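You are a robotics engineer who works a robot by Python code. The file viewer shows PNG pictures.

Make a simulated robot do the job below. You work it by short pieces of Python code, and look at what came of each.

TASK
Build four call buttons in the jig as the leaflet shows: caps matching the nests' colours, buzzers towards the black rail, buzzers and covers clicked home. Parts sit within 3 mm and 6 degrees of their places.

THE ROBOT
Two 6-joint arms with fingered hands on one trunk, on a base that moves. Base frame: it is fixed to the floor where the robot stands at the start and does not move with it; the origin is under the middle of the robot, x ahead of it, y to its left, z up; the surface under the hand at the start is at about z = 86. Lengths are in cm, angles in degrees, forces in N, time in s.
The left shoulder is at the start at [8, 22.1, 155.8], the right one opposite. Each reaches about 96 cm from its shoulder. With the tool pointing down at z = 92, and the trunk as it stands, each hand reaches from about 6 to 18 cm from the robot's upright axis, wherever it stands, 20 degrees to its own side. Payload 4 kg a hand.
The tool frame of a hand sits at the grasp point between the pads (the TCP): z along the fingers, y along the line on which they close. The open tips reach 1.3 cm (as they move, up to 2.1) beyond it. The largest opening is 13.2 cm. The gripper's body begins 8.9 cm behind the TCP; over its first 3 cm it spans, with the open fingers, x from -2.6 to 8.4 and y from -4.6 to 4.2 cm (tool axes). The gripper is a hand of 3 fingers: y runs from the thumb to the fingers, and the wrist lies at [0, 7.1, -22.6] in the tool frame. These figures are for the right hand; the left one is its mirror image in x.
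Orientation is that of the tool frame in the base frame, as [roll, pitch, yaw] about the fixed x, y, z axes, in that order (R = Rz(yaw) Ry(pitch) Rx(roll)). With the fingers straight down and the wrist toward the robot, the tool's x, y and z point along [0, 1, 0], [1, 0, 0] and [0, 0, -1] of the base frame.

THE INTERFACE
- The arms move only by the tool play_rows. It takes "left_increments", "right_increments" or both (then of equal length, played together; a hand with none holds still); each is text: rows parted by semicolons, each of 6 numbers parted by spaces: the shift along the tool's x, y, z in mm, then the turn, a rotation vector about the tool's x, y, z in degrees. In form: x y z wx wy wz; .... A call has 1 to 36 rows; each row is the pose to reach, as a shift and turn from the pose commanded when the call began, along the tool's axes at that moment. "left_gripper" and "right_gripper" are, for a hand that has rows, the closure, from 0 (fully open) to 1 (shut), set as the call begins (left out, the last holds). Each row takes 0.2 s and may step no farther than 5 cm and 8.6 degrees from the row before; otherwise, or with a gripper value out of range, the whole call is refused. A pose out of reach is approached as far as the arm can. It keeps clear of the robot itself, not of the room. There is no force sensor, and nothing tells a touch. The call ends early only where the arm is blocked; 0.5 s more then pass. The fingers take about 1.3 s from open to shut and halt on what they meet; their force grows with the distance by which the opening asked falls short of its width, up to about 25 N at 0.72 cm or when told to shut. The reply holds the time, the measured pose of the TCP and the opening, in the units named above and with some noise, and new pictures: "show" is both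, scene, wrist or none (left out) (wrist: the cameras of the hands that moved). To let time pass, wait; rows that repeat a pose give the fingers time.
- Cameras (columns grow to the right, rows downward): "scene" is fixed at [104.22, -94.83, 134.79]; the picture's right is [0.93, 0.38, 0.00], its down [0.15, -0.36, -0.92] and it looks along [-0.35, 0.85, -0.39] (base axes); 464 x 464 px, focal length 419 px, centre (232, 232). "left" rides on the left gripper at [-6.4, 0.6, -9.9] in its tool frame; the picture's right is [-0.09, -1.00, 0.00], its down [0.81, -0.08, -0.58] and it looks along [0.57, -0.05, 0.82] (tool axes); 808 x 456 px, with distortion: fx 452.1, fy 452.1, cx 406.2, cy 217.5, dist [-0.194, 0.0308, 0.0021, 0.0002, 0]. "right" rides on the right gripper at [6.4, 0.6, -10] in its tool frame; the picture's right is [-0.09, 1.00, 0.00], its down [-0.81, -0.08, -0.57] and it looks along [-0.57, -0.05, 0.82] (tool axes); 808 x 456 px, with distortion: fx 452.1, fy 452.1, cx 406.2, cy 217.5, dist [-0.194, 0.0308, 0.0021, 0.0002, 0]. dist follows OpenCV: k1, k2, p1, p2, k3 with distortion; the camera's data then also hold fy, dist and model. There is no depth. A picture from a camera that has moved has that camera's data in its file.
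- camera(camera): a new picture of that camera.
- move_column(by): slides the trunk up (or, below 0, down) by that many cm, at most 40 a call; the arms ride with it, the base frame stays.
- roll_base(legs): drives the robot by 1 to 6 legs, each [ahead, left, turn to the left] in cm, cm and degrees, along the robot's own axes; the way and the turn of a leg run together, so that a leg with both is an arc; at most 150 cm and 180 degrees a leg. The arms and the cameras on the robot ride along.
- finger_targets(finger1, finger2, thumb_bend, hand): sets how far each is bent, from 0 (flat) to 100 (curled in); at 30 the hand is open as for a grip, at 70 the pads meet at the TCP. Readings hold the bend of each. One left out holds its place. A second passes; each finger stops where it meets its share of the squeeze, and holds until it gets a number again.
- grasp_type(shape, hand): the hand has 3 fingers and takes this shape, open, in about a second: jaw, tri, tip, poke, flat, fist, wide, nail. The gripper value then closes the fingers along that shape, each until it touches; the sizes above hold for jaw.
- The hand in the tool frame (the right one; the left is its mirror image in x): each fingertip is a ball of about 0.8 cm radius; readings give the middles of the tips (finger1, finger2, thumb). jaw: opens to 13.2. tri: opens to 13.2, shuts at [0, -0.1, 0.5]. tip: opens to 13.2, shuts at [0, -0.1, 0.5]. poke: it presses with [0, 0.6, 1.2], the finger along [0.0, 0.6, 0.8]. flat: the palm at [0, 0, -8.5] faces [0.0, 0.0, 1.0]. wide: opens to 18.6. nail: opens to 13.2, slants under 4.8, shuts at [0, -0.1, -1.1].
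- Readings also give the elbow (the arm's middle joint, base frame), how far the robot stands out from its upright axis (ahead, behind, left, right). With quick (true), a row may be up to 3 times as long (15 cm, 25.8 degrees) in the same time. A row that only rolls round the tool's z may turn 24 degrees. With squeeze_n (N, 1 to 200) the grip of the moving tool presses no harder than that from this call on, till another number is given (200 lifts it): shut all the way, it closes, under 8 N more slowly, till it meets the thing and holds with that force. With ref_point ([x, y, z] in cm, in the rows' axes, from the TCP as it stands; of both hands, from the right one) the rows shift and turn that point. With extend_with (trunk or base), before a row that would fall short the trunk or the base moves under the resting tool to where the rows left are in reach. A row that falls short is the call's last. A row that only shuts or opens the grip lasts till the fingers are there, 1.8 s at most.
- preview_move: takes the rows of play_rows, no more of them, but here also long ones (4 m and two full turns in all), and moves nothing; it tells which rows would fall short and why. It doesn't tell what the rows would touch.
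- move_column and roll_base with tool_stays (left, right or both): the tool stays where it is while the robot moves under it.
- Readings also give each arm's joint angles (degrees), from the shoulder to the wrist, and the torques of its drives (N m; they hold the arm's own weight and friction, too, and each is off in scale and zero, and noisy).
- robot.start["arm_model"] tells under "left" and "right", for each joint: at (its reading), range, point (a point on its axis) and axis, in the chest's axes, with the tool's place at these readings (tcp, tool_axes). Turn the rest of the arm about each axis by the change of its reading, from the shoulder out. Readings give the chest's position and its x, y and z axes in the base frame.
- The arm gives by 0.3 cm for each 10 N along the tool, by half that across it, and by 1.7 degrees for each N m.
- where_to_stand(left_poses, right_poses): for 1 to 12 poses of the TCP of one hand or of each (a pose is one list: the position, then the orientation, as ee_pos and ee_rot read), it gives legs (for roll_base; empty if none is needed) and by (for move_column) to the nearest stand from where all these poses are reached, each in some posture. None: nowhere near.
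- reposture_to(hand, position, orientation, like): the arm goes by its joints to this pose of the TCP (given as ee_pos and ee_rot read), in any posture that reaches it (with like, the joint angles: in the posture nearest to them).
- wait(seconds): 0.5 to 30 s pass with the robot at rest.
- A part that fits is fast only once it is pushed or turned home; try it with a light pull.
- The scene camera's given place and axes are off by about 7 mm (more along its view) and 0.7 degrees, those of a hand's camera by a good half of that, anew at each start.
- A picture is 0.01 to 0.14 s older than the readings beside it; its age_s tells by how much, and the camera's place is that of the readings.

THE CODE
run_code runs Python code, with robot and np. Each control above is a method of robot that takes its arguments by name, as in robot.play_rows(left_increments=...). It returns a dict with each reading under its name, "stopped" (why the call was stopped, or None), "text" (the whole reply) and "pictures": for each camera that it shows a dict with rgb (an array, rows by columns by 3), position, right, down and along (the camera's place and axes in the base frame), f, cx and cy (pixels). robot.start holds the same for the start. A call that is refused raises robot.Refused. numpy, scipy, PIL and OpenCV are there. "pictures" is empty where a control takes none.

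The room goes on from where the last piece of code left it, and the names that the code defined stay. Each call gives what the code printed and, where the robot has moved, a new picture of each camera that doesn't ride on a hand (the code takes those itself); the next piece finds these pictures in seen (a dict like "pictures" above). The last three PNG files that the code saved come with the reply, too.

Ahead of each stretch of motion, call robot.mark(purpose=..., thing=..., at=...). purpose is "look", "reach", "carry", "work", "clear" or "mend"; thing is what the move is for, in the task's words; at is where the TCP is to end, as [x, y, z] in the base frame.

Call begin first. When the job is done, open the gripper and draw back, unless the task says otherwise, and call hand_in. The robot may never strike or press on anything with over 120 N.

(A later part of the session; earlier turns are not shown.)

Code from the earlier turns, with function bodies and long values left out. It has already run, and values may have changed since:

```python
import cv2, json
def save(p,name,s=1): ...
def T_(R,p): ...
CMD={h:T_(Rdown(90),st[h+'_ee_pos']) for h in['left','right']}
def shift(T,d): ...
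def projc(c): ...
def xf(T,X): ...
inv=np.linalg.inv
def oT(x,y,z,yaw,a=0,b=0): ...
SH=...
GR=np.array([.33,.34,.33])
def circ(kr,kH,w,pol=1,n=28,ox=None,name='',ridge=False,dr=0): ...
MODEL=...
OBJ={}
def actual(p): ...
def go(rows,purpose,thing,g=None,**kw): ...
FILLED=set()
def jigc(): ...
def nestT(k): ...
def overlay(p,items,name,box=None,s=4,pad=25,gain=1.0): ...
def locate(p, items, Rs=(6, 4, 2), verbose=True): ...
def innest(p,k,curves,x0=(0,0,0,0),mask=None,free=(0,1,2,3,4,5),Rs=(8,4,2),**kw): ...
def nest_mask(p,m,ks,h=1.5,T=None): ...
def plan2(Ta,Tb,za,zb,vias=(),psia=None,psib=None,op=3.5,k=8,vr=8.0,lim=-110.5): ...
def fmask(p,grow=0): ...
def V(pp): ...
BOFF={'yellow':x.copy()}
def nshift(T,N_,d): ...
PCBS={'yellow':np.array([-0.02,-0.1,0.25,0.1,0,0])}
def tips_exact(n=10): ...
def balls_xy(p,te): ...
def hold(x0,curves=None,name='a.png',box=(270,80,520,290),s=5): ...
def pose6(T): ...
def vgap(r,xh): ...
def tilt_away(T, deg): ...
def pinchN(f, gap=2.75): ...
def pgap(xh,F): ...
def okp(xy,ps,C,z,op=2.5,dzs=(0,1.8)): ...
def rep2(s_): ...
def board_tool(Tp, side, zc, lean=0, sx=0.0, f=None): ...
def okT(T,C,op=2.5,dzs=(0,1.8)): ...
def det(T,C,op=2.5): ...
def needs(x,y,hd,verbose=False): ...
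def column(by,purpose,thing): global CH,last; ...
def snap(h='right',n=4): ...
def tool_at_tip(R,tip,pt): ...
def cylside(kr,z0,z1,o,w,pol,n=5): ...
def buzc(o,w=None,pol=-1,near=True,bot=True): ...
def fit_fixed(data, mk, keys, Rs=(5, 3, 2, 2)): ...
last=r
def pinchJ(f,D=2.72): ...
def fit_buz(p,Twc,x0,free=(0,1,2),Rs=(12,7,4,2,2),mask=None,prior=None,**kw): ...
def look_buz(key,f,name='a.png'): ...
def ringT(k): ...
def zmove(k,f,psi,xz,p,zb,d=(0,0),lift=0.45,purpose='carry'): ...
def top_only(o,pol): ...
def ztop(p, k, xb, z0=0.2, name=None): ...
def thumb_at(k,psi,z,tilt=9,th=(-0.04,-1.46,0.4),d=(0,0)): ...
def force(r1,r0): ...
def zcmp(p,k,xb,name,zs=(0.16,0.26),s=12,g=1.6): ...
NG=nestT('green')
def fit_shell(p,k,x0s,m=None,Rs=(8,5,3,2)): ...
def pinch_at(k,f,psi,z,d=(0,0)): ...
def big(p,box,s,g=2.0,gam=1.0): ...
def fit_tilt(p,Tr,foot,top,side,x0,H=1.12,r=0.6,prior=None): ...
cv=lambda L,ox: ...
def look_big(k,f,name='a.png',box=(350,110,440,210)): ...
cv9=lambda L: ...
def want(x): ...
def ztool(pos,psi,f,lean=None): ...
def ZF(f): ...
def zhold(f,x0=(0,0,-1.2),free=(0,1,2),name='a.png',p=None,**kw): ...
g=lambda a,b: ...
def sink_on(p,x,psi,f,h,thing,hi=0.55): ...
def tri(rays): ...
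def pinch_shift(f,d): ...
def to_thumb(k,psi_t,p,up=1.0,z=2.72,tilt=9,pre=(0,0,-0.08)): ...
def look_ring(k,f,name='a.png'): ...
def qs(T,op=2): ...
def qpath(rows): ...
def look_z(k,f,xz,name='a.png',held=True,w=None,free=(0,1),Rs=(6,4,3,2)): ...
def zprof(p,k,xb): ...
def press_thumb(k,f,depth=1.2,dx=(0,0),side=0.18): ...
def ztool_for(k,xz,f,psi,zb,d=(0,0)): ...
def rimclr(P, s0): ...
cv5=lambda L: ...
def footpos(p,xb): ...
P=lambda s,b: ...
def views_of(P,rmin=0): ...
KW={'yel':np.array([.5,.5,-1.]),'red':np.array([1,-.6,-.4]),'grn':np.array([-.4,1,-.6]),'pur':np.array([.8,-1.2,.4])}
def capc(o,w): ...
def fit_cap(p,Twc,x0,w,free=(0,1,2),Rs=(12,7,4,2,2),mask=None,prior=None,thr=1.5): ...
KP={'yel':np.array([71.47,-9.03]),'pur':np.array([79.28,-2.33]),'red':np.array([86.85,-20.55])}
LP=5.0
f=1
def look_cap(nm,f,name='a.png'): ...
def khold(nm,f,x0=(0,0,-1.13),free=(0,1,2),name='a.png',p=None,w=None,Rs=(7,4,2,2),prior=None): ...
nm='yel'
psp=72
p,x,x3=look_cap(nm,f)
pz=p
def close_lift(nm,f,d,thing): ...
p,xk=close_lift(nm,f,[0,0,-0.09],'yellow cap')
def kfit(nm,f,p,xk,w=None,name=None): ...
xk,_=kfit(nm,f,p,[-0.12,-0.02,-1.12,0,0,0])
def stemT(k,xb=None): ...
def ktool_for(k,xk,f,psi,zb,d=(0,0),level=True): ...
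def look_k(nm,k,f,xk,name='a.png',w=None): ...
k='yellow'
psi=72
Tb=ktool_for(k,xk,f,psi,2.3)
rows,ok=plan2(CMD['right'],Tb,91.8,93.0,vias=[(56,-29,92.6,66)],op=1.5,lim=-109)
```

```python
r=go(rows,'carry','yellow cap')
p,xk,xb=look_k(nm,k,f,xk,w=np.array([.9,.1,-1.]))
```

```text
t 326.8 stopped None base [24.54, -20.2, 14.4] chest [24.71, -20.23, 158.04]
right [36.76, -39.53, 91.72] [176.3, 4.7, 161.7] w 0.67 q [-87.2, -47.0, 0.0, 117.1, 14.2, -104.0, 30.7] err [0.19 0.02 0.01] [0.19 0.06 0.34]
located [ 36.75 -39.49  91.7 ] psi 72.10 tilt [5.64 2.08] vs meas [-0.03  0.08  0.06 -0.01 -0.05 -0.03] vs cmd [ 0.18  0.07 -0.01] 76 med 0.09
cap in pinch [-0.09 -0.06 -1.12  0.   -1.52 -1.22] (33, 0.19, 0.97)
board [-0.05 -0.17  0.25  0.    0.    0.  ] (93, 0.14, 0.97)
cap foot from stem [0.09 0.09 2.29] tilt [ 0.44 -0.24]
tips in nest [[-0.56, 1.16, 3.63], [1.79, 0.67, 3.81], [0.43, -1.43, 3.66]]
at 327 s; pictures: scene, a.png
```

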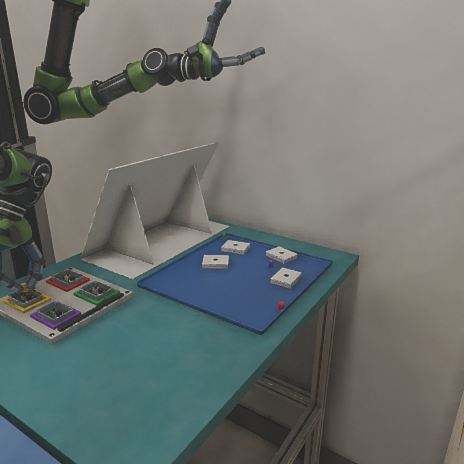

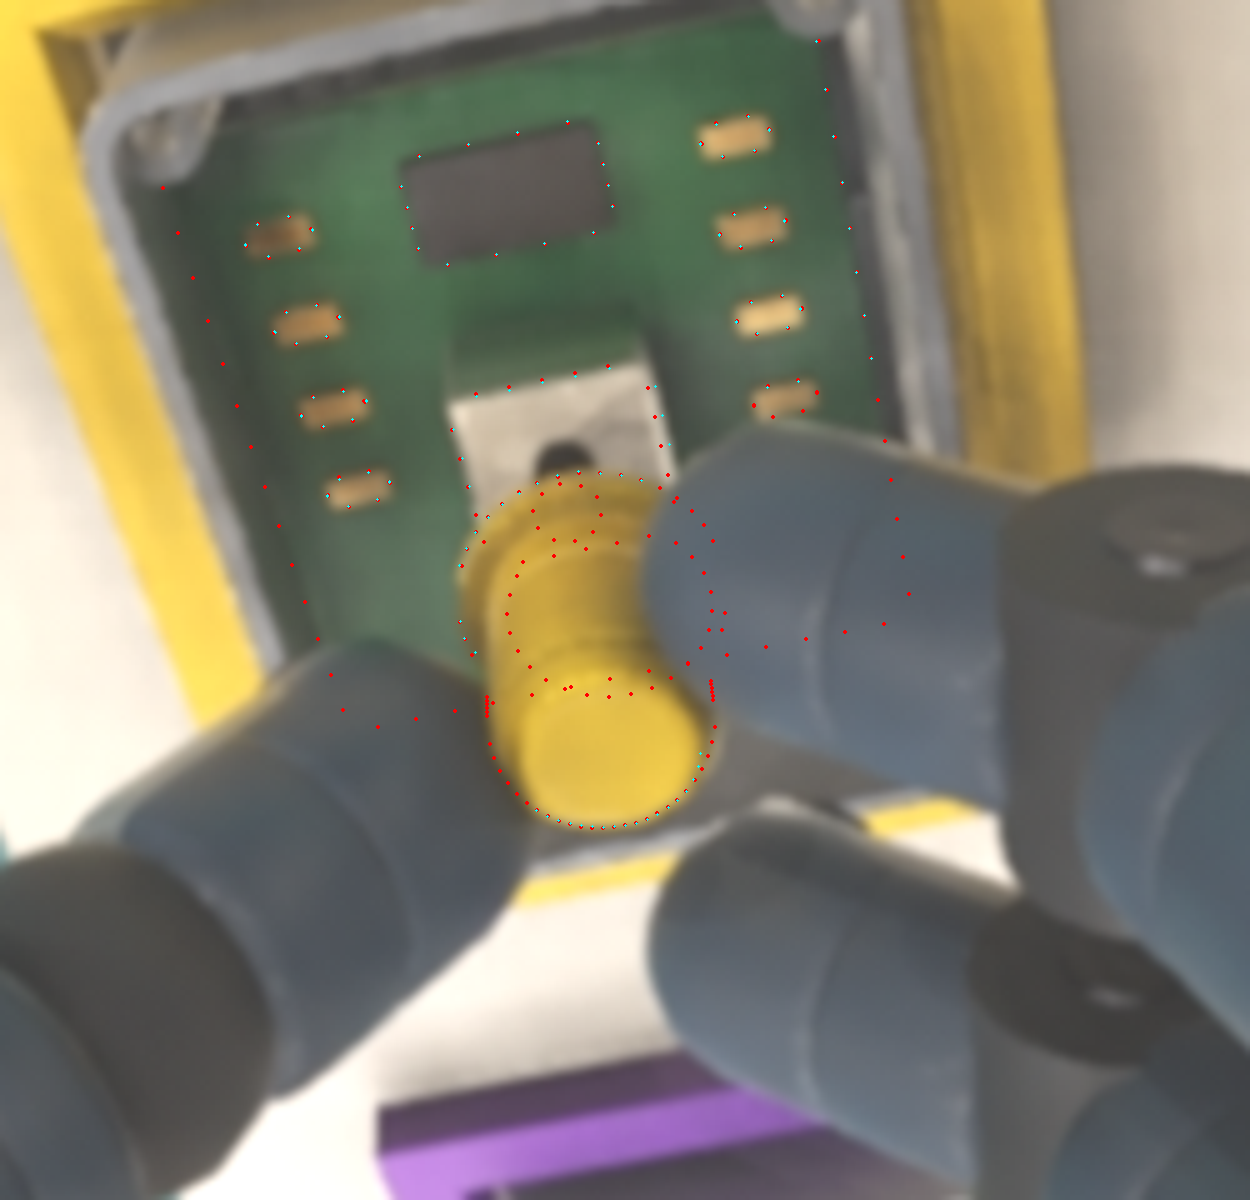

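```python
PCBS[k][:4]=xb[:4]
def kmove(k,f,p,xk,xb,zb,thing,d=(0,0),gain=1.0):
    Rel=inv(stemT(k,xb))@actual(p)@ZF(f)@oT(*xk);e=np.array([d[0],d[1],zb])-Rel[:3,3];e[:2]*=gain;T0=CMD['right'].copy()
    return go([nshift(T0,stemT(k,xb),e*[1,1,.5]),nshift(T0,stemT(k,xb),e)],'carry',thing)
kmove(k,f,p,xk,xb,1.72,'yellow cap')
p,xk,xb=look_k(nm,k,f,xk,w=np.array([.9,.1,-1.]))
```

```text
t 327.6 stopped None base [24.54, -20.2, 14.4] chest [24.76, -20.22, 158.04]
right [36.56, -39.58, 91.3] [176.3, 4.7, 161.7] w 0.67 q [-89.0, -46.7, 0.0, 116.2, 15.1, -102.9, 32.1] err [0.1  0.05 0.16] [0.19 0.06 0.34]
located [ 36.6  -39.56  91.24] psi 72.15 tilt [5.66 2.07] vs meas [-0.01  0.07  0.1   0.   -0.04 -0.03] vs cmd [0.14 0.07 0.1 ] 73 med 0.09
cap in pinch [-0.09 -0.05 -1.12  0.   -0.83 -1.08] (33, 0.14, 0.97)
board [-0.05 -0.17  0.25  0.02  0.    0.  ] (86, 0.14, 0.98)
cap foot from stem [-0.03 -0.02  1.83] tilt [0.04 0.37]
tips in nest [[-0.69, 1.06, 3.16], [1.66, 0.57, 3.35], [0.29, -1.53, 3.2]]
at 328 s; pictures: scene, a.png
```

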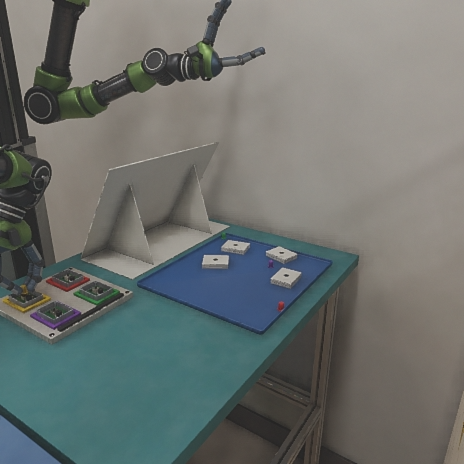

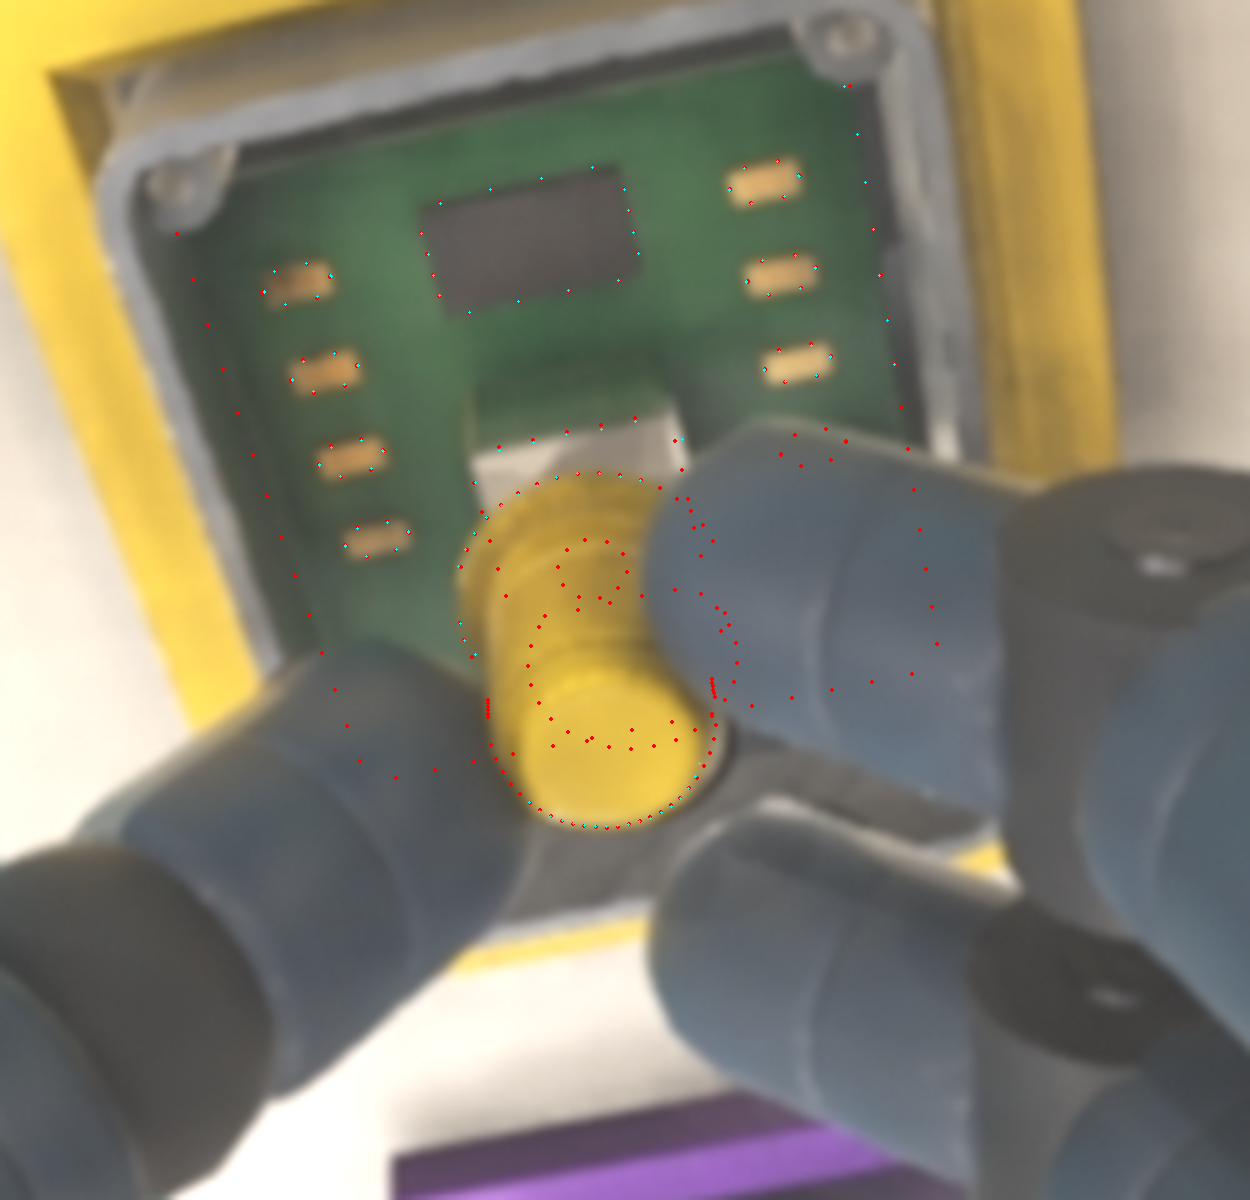

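```python
PCBS[k][:4]=xb[:4];T0=CMD['right'].copy();r0=last
r=go([nshift(T0,NG,[0.02,0.02,-0.3]),nshift(T0,NG,[0.02,0.02,-0.58])],'carry','yellow cap');force(r,r0)
p,xk,xb=look_k(nm,k,f,xk,w=np.array([.9,.1,-1.]))
```

```text
t 328.5 stopped None base [24.54, -20.2, 14.4] chest [24.75, -20.22, 158.04]
right [36.69, -39.55, 90.62] [176.2, 4.7, 161.7] w 0.67 q [-88.4, -46.2, 0.0, 114.9, 14.7, -102.3, 31.4] err [0.21 0.06 0.06] [0.09 0.06 0.34]
dtau [-0.02 -1.46  0.71  0.39  0.05  0.    0.1 ] F [-0.4  1.7 -3.8] Jz [ 0.    0.    0.25  0.01 -0.06  0.01]
located [ 36.63 -39.48  90.6 ] psi 72.11 tilt [5.68 2.13] vs meas [ 0.01  0.1   0.03  0.   -0.05 -0.09] vs cmd [0.15 0.13 0.04] 74 med 0.12
cap in pinch [-0.06 -0.06 -1.12  0.   -1.28 -2.63] (34, 0.15, 0.94)
board [-0.03 -0.14  0.25 -0.12  0.    0.  ] (70, 0.13, 1.0)
cap foot from stem [-0.07  0.04  1.19] tilt [1.65 0.43]
tips in nest [[-0.67, 1.14, 2.53], [1.67, 0.65, 2.71], [0.31, -1.45, 2.56]]
at 328 s; pictures: scene, a.png
```

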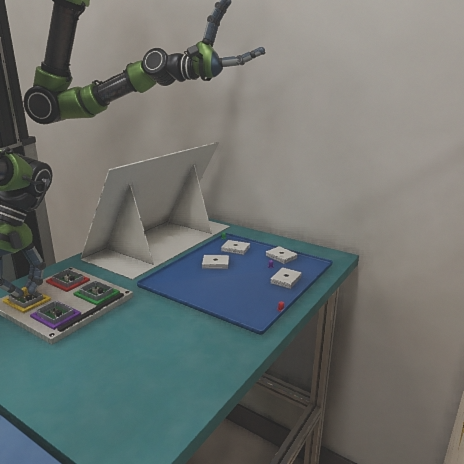

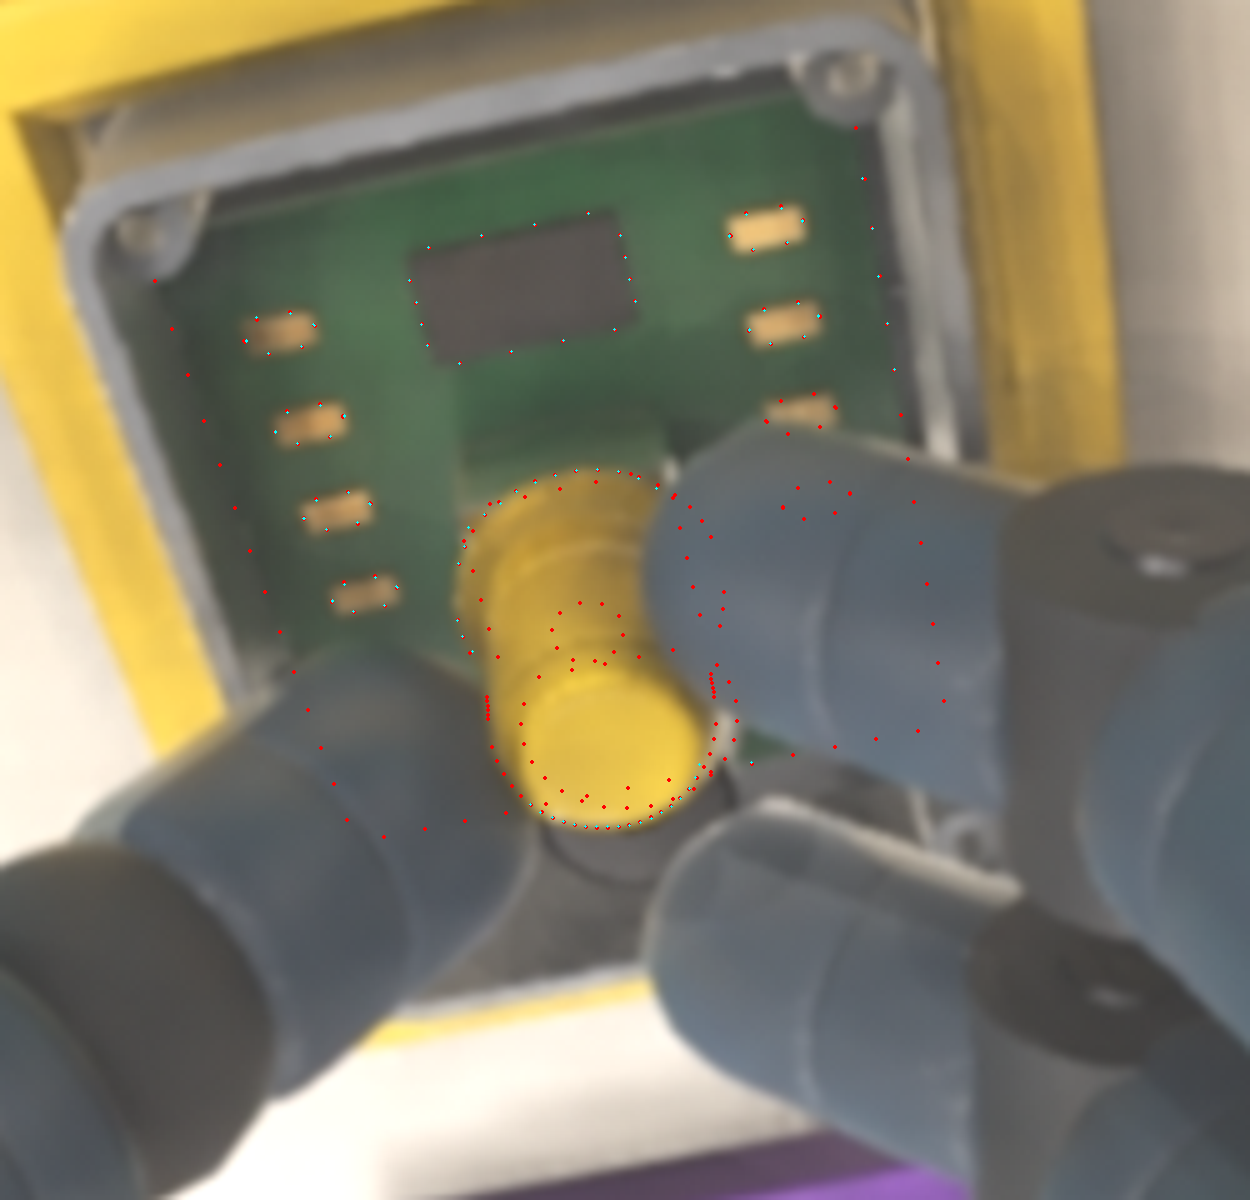

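```python
PCBS[k][:4]=xb[:4]
def shell_xy(p,k,m=None):
    m=fmask(p) if m is None else m
    xs,its,qs_=innest(p,k,MODEL['base2'],x0=[*BOFF[k][:2],0.07,BOFF[k][3]],mask=m,free=(0,1,3),Rs=(6,4,2));print('shell',xs,qs_);return xs,its
shell_xy(p,k)
T0=nshift(CMD['right'],NG,[0.02,0.02,-0.16])
go([T0],'carry','yellow cap')
r=go([T0,T0,shift(T0,[0,0,0.6]),shift(T0,[0,0,1.5]),shift(T0,[0,0,2.2])],'clear','yellow cap',g=0.885,squeeze_n=12)
def look_done(nm,k,name='a.png',w=None):
    p=snap(n=8);m=fmask(p)
    locate(p,[(oT(*OBJ['jig']),jigc(),nest_mask(p,m.copy(),FILLED,1.7))],Rs=(10,6,4,2))
    m2=m.copy();t=np.linspace(0,2*np.pi,16);Tcs=inv(V(p))@stemT(k)
    cv2.fillConvexPoly(m2,cv2.convexHull(projc(xf(Tcs,np.array([(r_*np.cos(a),r_*np.sin(a),z) for a in t for z,r_ in((.95,.88),(1.4,.88),(2.8,.65))]))).astype(np.int32)),1)
    cv2.fillConvexPoly(m2,cv2.convexHull(projc(xf(Tcs,np.array([(SH['rx']+.66*np.cos(a),.66*np.sin(a),z) for a in t for z in(.7,1.4)]))).astype(np.int32)),1)
    xb,itb,qb=innest(p,k,MODEL['pcb'],x0=PCBS[k][:4],mask=m2,free=(0,1,3),Rs=(6,4,3,2));print('board',xb,qb)
    xs,its=shell_xy(p,k,m2)
    Tsc=inv(stemT(k,xb))@V(p);w=KW[nm] if w is None else w
    x,it,q_=fit_cap(p,Tsc,[0,0,1.03],w,free=(0,1,4,5),Rs=(8,4,2,2),prior=[.01,.01,.1,.1]);print('cap on stem (z fixed)',x,q_)
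    x2,it2,q_=fit_cap(p,Tsc,x,w,free=(0,1,2),Rs=(3,2));print('   z free',x2[:3],q_)
    overlay(p,[it,itb,its],name,box=(240,0,540,260),s=4,gain=1.3);return p,xb,xs,x
p,xb,xs,xc=look_done(nm,k,w=np.array([.9,.1,-1.]))
```

```text
shell [-0.03 -0.06  0.07  0.12  0.    0.  ] (46, 0.24, 0.93)
t 328.9 stopped None base [24.54, -20.2, 14.4] chest [24.75, -20.22, 158.04]
right [36.53, -39.63, 90.43] [176.3, 4.7, 161.7] w 0.67 q [-88.0, -46.1, 0.0, 114.7, 14.5, -102.3, 31.1] err [ 0.02 -0.04  0.03] [0.19 0.06 0.34]
t 331.0 stopped None base [24.54, -20.2, 14.4] chest [24.74, -20.23, 158.04]
right [36.66, -39.55, 92.57] [176.3, 4.7, 161.7] w 1.45 q [-88.2, -47.7, 0.0, 119.0, 14.8, -104.9, 31.9] err [ 0.15  0.04 -0.03] [0.19 0.06 0.34]
located [ 36.67 -39.57  92.63] psi 72.12 tilt [5.63 2.05] vs meas [-0.07  0.12  0.01  0.   -0.03 -0.05] vs cmd [0.17 0.02 0.03] 79 med 0.08
board [-0.01 -0.12  0.25 -0.15  0.    0.  ] (94, 0.2, 1.0)
shell [-0.02 -0.07  0.07 -0.04  0.    0.  ] (55, 0.25, 0.96)
cap on stem (z fixed) [0.02 0.   1.03 0.   0.43 3.49] (59, 0.13, 0.95)
   z free [0.   0.01 1.06] (59, 0.13, 0.97)
at 331 s; pictures: scene, a.png
```

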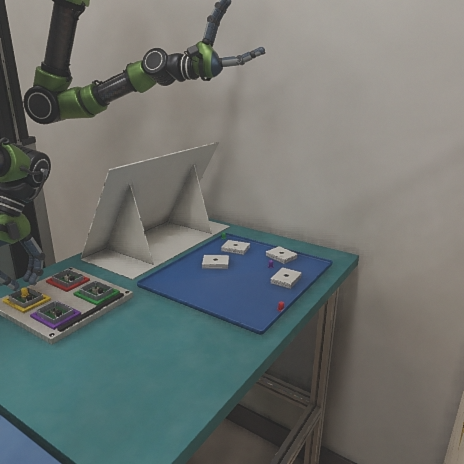

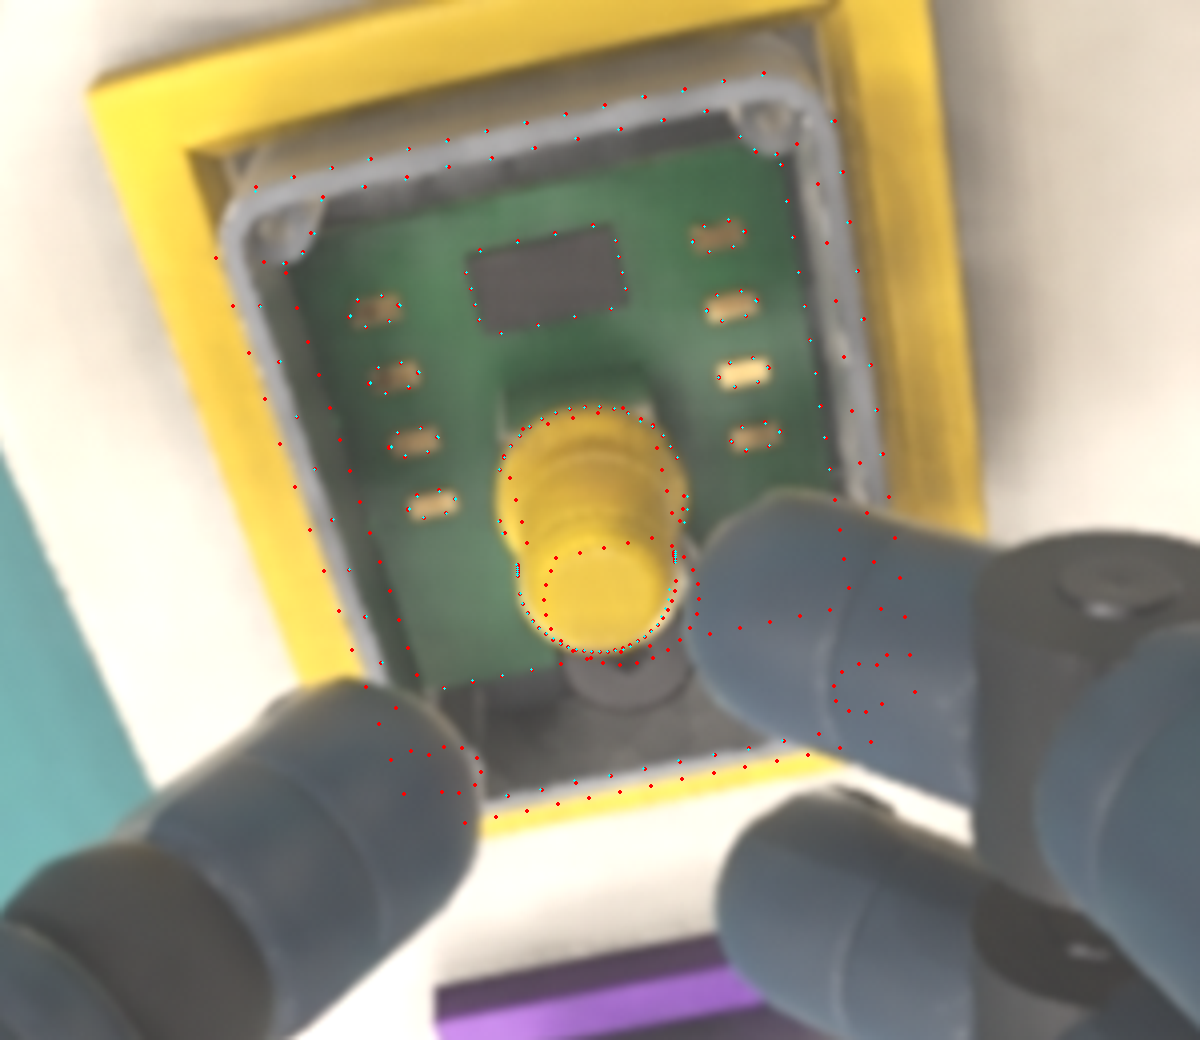

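```python
PCBS[k][:4]=xb[:4];BOFF[k][[0,1,3]]=xs[[0,1,3]];CAPS={k:xc}
nm='pur';psp=156
Tb=ztool([*KP[nm],89.8],psp,f);print(qs(Tb),qs(shift(Tb,[0,0,-2.2])))
rows,ok=plan2(CMD['right'],Tb,92.9,91.3,vias=[(56,-30,92.8,95)],psib=psp,op=2.0,lim=-109);qpath(rows);assert ok
r=go(rows,'reach','purple cap',g=0.87,squeeze_n=12)
p,x,x3=look_cap(nm,f);pz=p
save(p,'b.png')
```

```text
m 13 c 9.8 J1  -32 J2   30 J6  -61 J7  -93 m 10 c10.6 J1  -32 J2   34 J6  -56 J7  -87
rows 17 joint margin 6.0 stand clear 1.3 max dq [18.  6.  0.  9. 12.  7. 21.] tilt 6 
 low z [91.5 91.6 91.6 91.6 91.5 91.5 91.5 91.4 91.3 91.1 91.  90.8 90.5 90.3 90.1 89.7 88.9] 
 q end [-32.  30.   0.  42. -37. -61. -93.]
 J1 [-80. -62. -45. -36. -31. -29. -28. -28. -28. -29. -29. -30. -30. -31. -32. -32. -32.] 
 J2 [-48. -46. -43. -37. -31. -26. -20. -15.  -9.  -4.   2.   7.  13.  19.  24.  29.  30.] 
 J6 [-107. -109. -109. -109. -108. -107. -105. -103. -100.  -96.  -92.  -87.  -81.  -75.  -69.  -63.  -61.] 
 J7 [ 23.   3. -18. -32. -42. -50. -57. -63. -69. -74. -78. -83. -87. -90. -93. -94. -93.]
t 335.5 stopped None base [24.54, -20.2, 14.4] chest [24.72, -19.98, 158.04]
right [79.51, -1.71, 90.31] [175.7, 3.5, -114.2] w 1.67 q [-32.6, 28.7, 0.0, 44.3, -37.3, -62.5, -93.1] err [0.01 0.14 0.03] [ 0.09 -0.09  0.19]
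floor fixed [79.31 -2.48 86.52] (60, 0.19, 0.92) free [79.33 -2.45 86.44] (60, 0.15, 0.92)
 pinch [-0.    0.25  3.33]
at 335 s; pictures: scene, a.png, b.png
```

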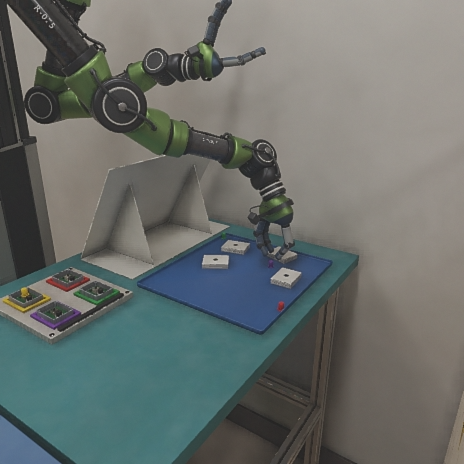

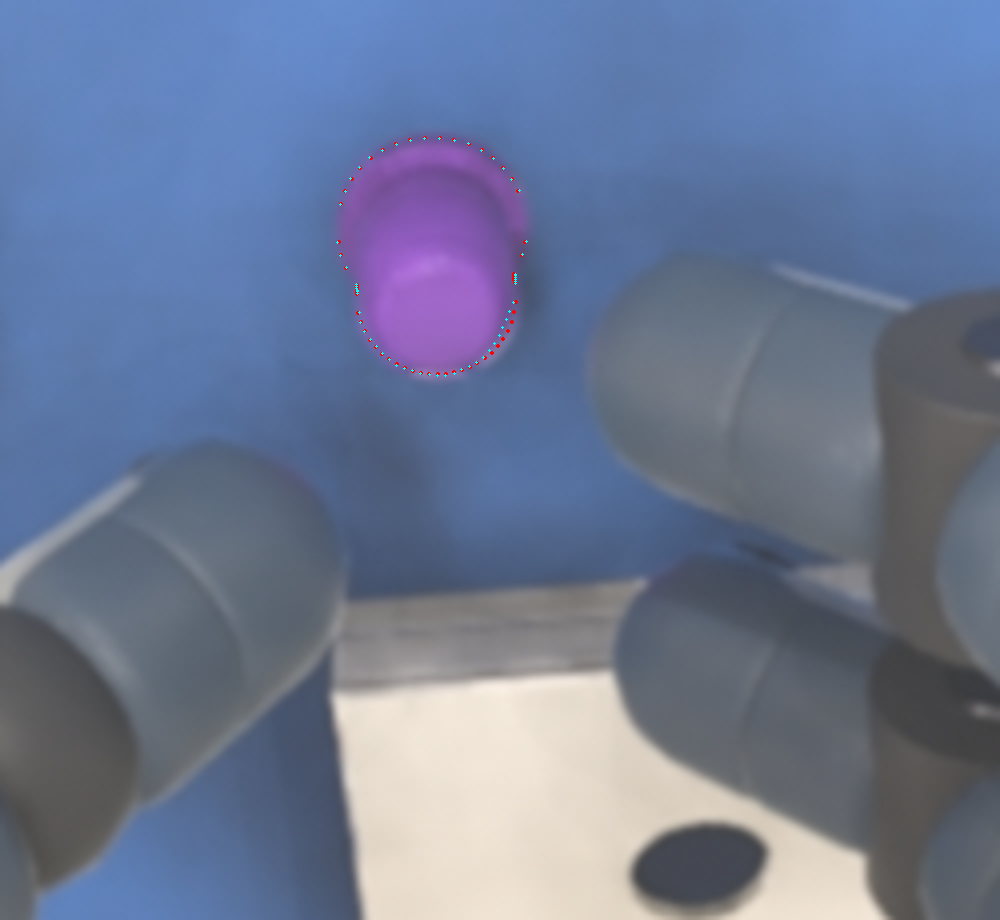

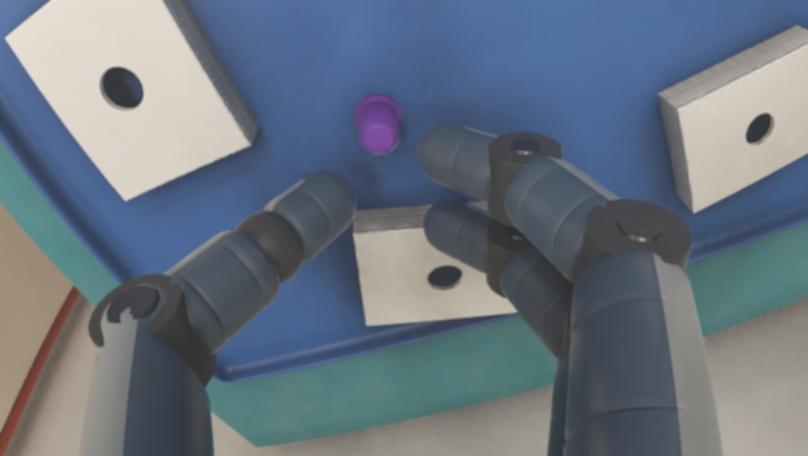

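```python
xm=(x+x3)/2
sink_on(pz,xm,psp,f,1.12,'purple cap')
p,xk,it=khold(nm,f);print(last['right_fingertips'])
```

```text
t 336.6 stopped None base [24.54, -20.2, 14.4] chest [24.71, -19.99, 158.04]
right [79.56, -2.04, 88.07] [175.7, 3.3, -114.0] w 1.67 q [-32.2, 31.4, 0.0, 35.3, -39.5, -57.5, -89.0] err [0.05 0.03 0.05] [0.18 0.11 0.18]
cap in pinch [-0.18 -0.03 -1.07  0.    0.    0.  ] (58, 0.11, 0.98)
[[1.17, 1.78, 0.51], [-1.2, 1.71, 0.57], [-0.01, -1.67, 0.44]]
at 337 s; pictures: scene, a.png
```

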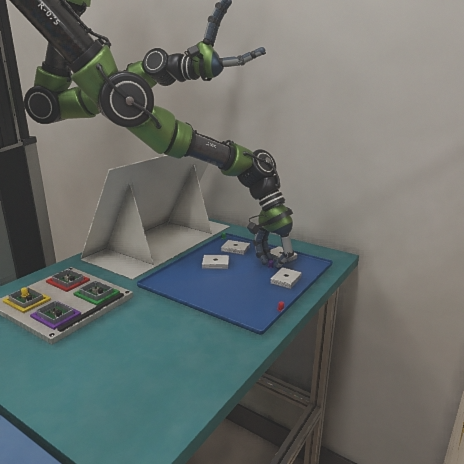

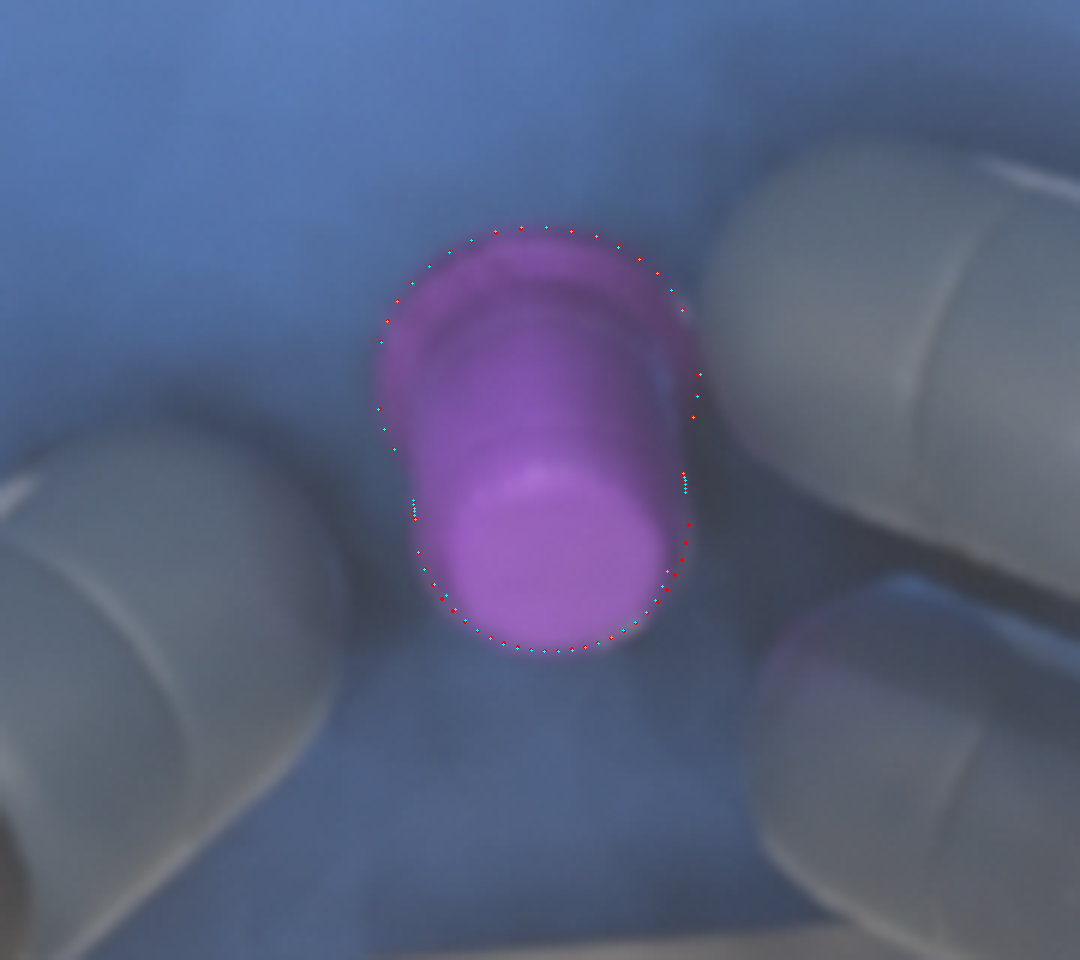

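```python
T2=pinch_shift(f,[-0.24,-0.03,0.1]);go([T2],'reach','purple cap')
p,xk,it=khold(nm,f,name=None)
p,xk=close_lift(nm,f,[0,0,0],'purple cap')
```

```text
t 337.1 stopped None base [24.54, -20.2, 14.4] chest [24.72, -19.99, 158.04]
right [79.64, -1.87, 88.12] [175.7, 3.3, -114.0] w 1.74 q [-32.3, 31.7, 0.0, 34.9, -39.5, -57.5, -88.8] err [ 0.17 -0.03 -0.  ] [0.18 0.11 0.18]
cap in pinch [-0.02 -0.08 -1.2   0.    0.    0.  ] (58, 0.12, 0.98)
t 338.6 stopped None base [24.54, -20.2, 14.4] chest [24.72, -19.99, 158.04]
right [79.64, -1.86, 88.13] [175.7, 3.3, -114.0] w 0.82 q [-32.3, 31.7, 0.0, 35.0, -39.5, -57.5, -88.9] err [ 0.17 -0.02  0.01] [0.18 0.11 0.18]
cap in pinch [ 0.03  0.03 -1.11  0.    0.    0.  ] (29, 0.19, 0.93)
[[1.27, 1.05, 0.52], [-1.19, 0.93, 0.48], [0.05, -1.21, 0.39]] tip distance 2.571555949226071
t 339.7 stopped None base [24.54, -20.2, 14.4] chest [24.7, -20.0, 158.04]
right [79.38, -1.82, 90.19] [175.7, 3.3, -114.0] w 0.82 q [-32.4, 28.1, 0.0, 45.2, -37.2, -62.7, -93.5] err [-0.09  0.02 -0.03] [0.18 0.11 0.18]
cap in pinch [ 0.04  0.   -1.08  0.    0.    0.  ] (30, 0.1, 1.0)
[[1.12, 1.26, 0.52], [-1.19, 0.93, 0.48], [-0.01, -1.15, 0.48]]
cap in pinch [ 0.06 -0.02 -1.03  0.   -0.95  0.83] (30, 0.09, 1.0)
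at 340 s; pictures: scene, a.png, b.png
```

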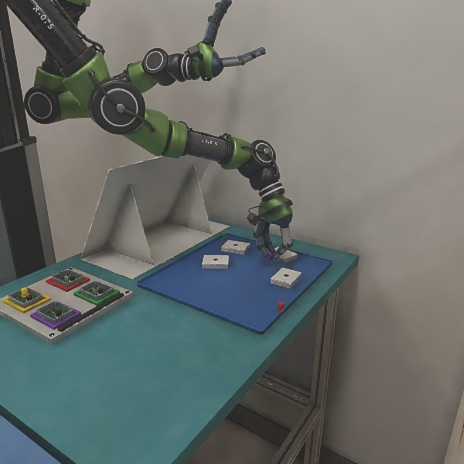

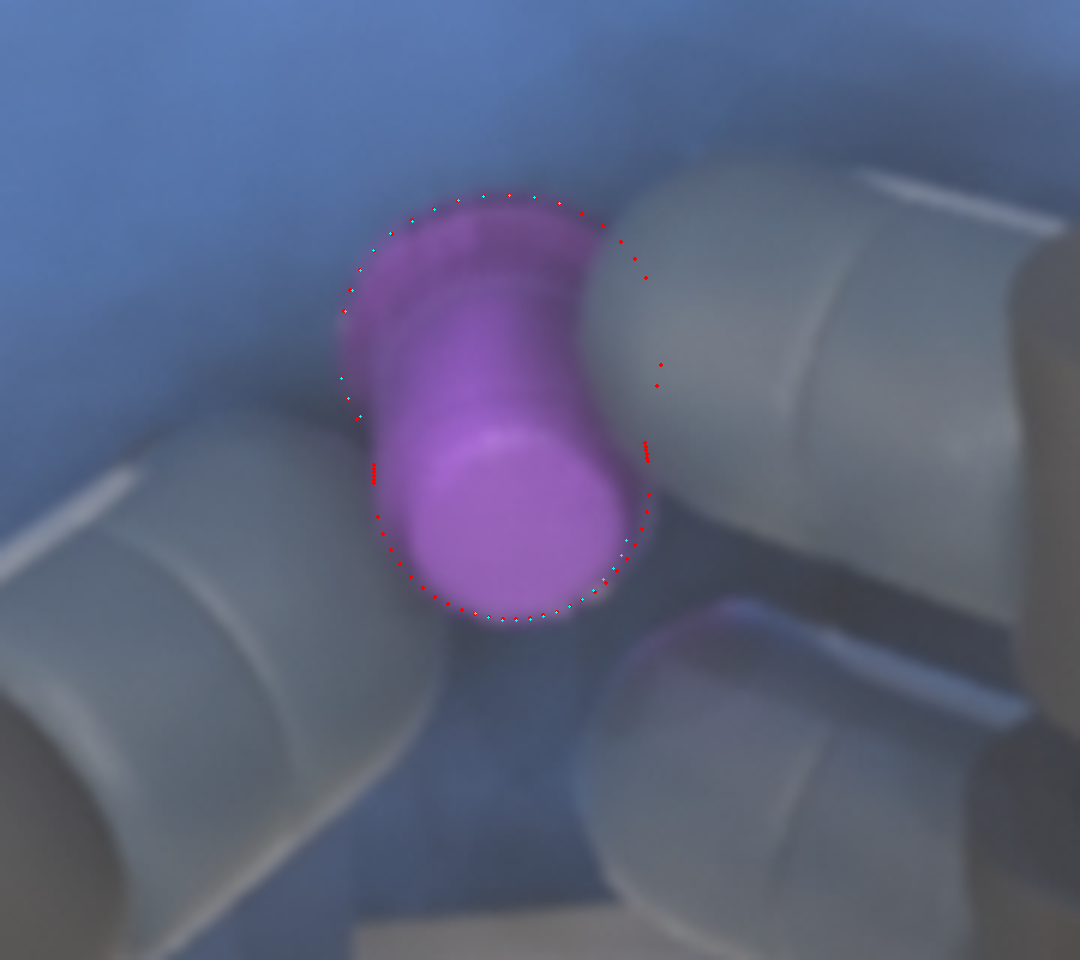

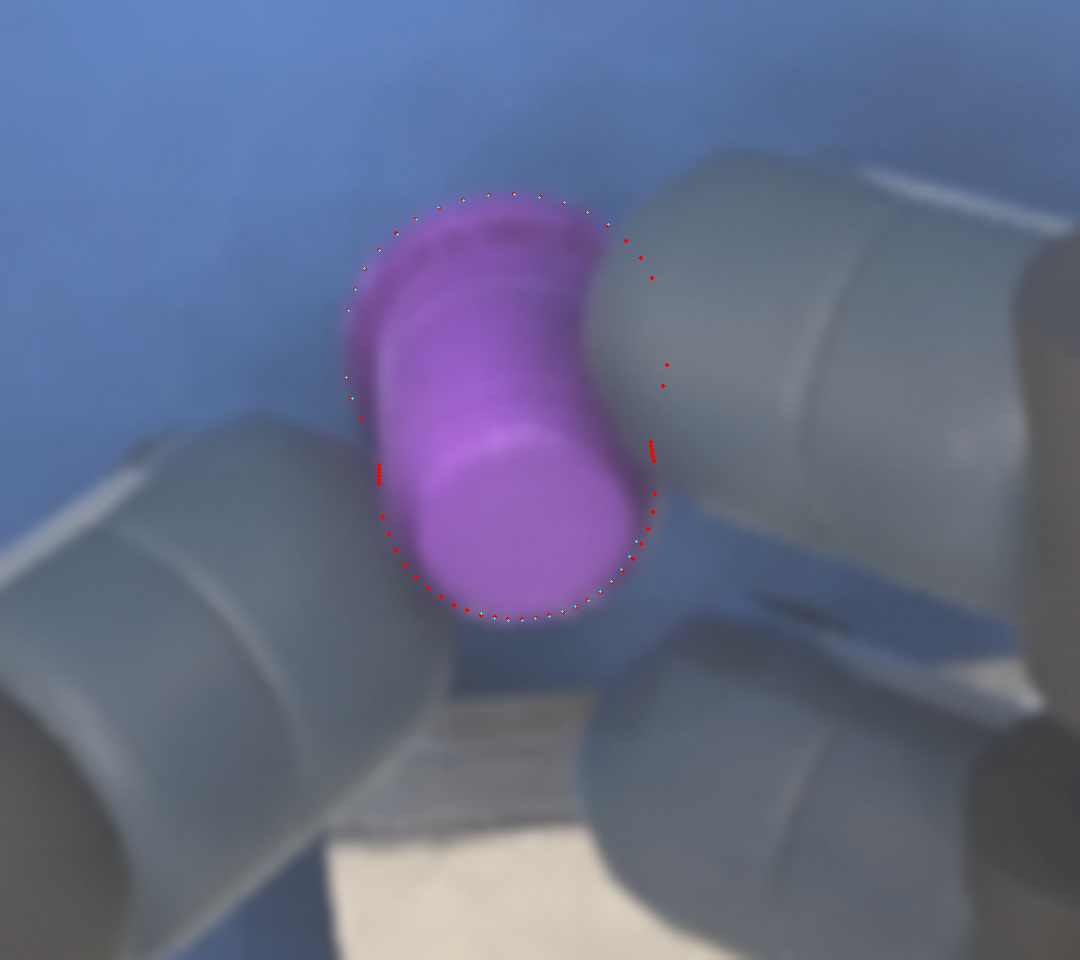

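```python
xk,_=kfit(nm,f,p,[0.02,0.0,-1.13,0,0,0])
k='purple';psi=84
Tb=ktool_for(k,xk,f,psi,2.3)
rows,ok=plan2(CMD['right'],Tb,91.8,92.8,op=1.5,lim=-109,psia=156,psib=84);qpath(rows);assert ok
print('cap foot z',[round(xf(T@ZF(f),xk[:3])[0][2],1) for T in rows])
r=go(rows,'carry','purple cap')
p,xk,xb=look_k(nm,k,f,xk)
```

```text
cap in pinch [ 0.02  0.01 -1.13  0.   -1.4  -0.62] (31, 0.1, 1.0)
rows 16 joint margin 14.4 stand clear 1.4 max dq [5. 6. 0. 9. 1. 6. 5.] tilt 6 
 low z [89.8 90.5 90.6 90.7 90.8 90.9 90.9 91.  91.1 91.2 91.2 91.3 91.4 91.4 91.1 90.4] 
 q end [-14. -43.   0. 116. -32. -92. -50.]
 J1 [-32. -32. -33. -33. -33. -33. -32. -32. -32. -31. -29. -27. -24. -19. -14. -14.] 
 J2 [ 29.  24.  18.  12.   6.   1.  -5. -10. -15. -21. -26. -31. -37. -41. -43. -43.] 
 J6 [ -63.  -68.  -74.  -79.  -84.  -89.  -92.  -95.  -98.  -99. -100. -100.  -99.  -96.  -93.  -92.] 
 J7 [-94. -95. -93. -89. -86. -82. -78. -73. -69. -64. -60. -55. -52. -50. -50. -50.]
cap foot z [np.float64(89.5), np.float64(90.2), np.float64(90.3), np.float64(90.4), np.float64(90.5), np.float64(90.5), np.float64(90.6), np.float64(90.7), np.float64(90.8), np.float64(90.9), np.float64(90.9), np.float64(91.0), np.float64(91.1), np.float64(91.1), np.float64(90.8), np.float64(90.1)]
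t 344.3 stopped None base [24.54, -20.2, 14.4] chest [24.62, -20.14, 158.13]
right [46.74, -41.65, 91.77] [176.5, 4.4, 174.1] w 0.77 q [-11.6, -43.4, 0.0, 116.2, -32.6, -90.9, -51.9] err [ 0.12 -0.18  0.07] [-0.1   0.2  -0.02]
located [ 46.76 -41.58  91.7 ] psi 84.46 tilt [4.8  2.92] vs meas [-0.01  0.11  0.06  0.   -0.   -0.01] vs cmd [ 0.14 -0.1   0.  ] 45 med 0.05
cap in pinch [ 0.03  0.   -1.13  0.   -0.3  -1.08] (30, 0.11, 0.97)
board [ 0.06 -0.14  0.24 -0.21  0.    0.  ] (90, 0.18, 1.0)
cap foot from stem [ 0.12 -0.1   2.3 ] tilt [-0.1   1.19]
tips in nest [[-0.51, 1.02, 3.62], [1.82, 0.94, 3.82], [0.89, -1.25, 3.61]]
at 344 s; pictures: scene, a.png
```

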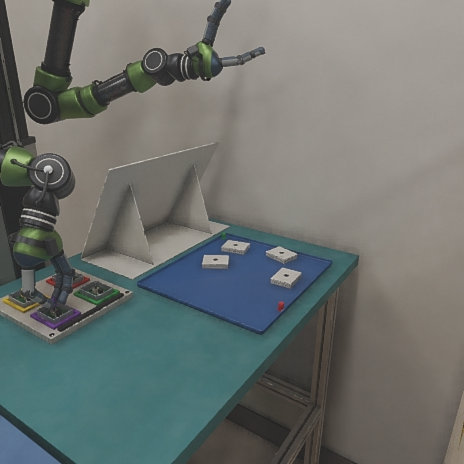

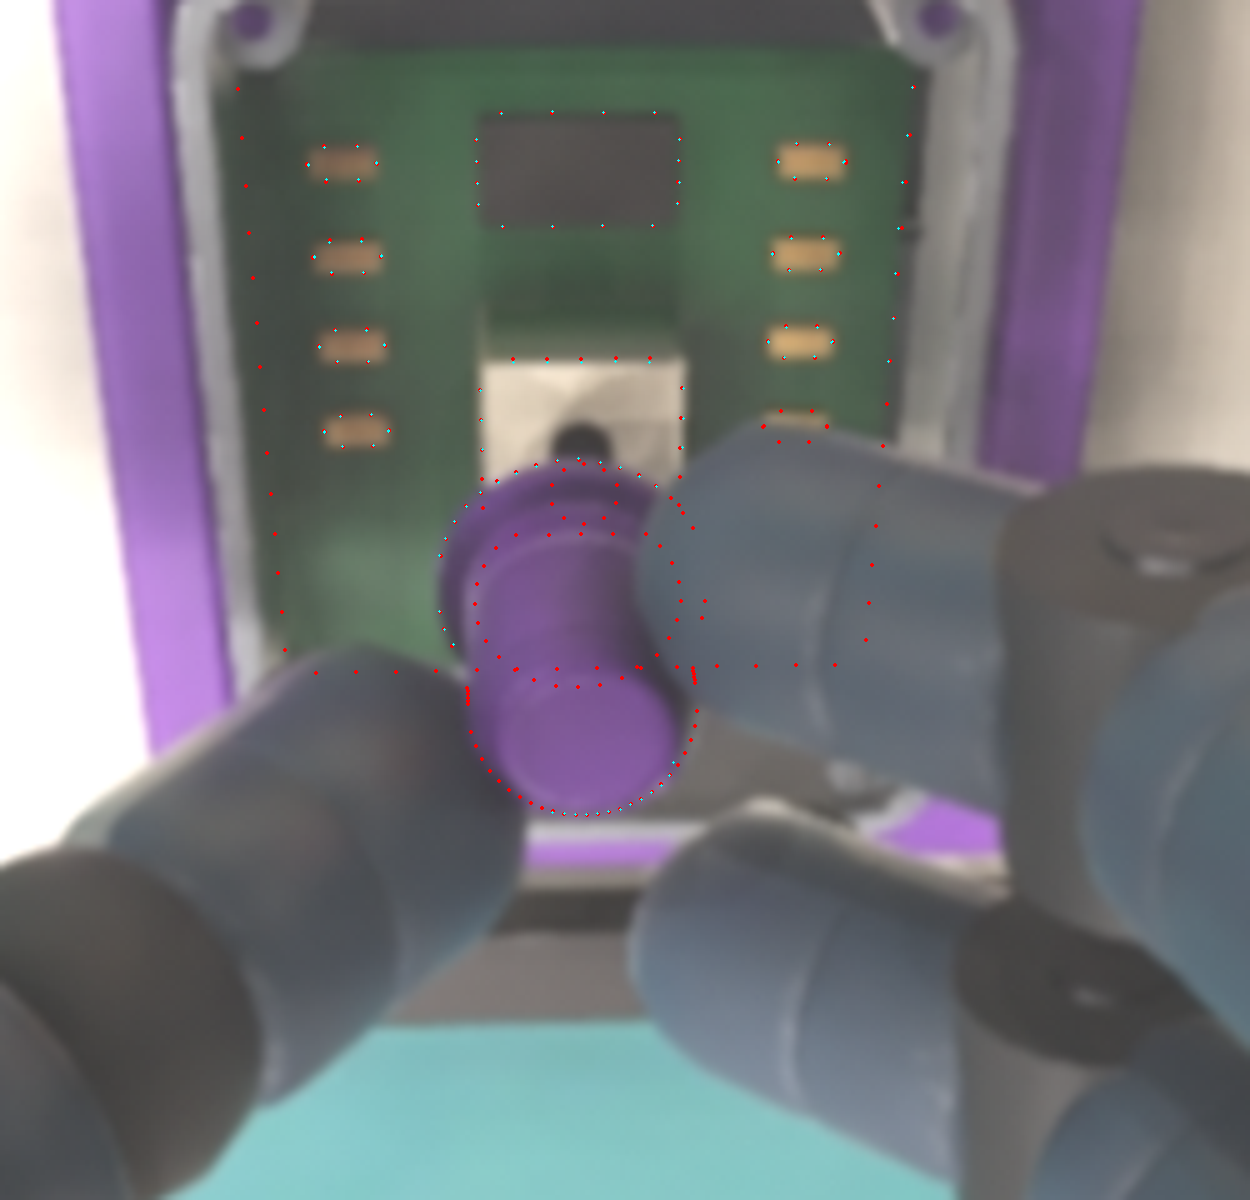

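```python
PCBS[k][:4]=xb[:4];shell_xy(p,k)
kmove(k,f,p,xk,xb,1.72,'purple cap')
p,xk,xb=look_k(nm,k,f,xk)
```

```text
shell [-0.01 -0.06  0.07  0.03  0.    0.  ] (65, 0.2, 0.91)
t 345.2 stopped None base [24.54, -20.2, 14.4] chest [24.62, -20.14, 158.13]
right [46.52, -41.4, 90.98] [176.5, 4.4, 174.1] w 0.7 q [-13.5, -42.9, 0.0, 114.9, -32.0, -91.1, -49.9] err [-0.   -0.05 -0.14] [-0.1   0.2  -0.02]
located [ 46.64 -41.33  91.03] psi 84.49 tilt [4.74 3.  ] vs meas [-0.09  0.08  0.02  0.03  0.   -0.07] vs cmd [ 0.12  0.02 -0.09] 50 med 0.06
cap in pinch [ 0.06  0.07 -1.13  0.    3.29 -1.72] (34, 0.21, 0.91)
board [ 0.06 -0.15  0.24 -0.25  0.    0.  ] (78, 0.22, 0.97)
cap foot from stem [-0.04  0.05  1.63] tilt [-1.43  4.48]
tips in nest [[-0.67, 1.23, 2.95], [1.65, 1.15, 3.15], [0.72, -1.04, 2.93]]
at 345 s; pictures: scene, a.png
```

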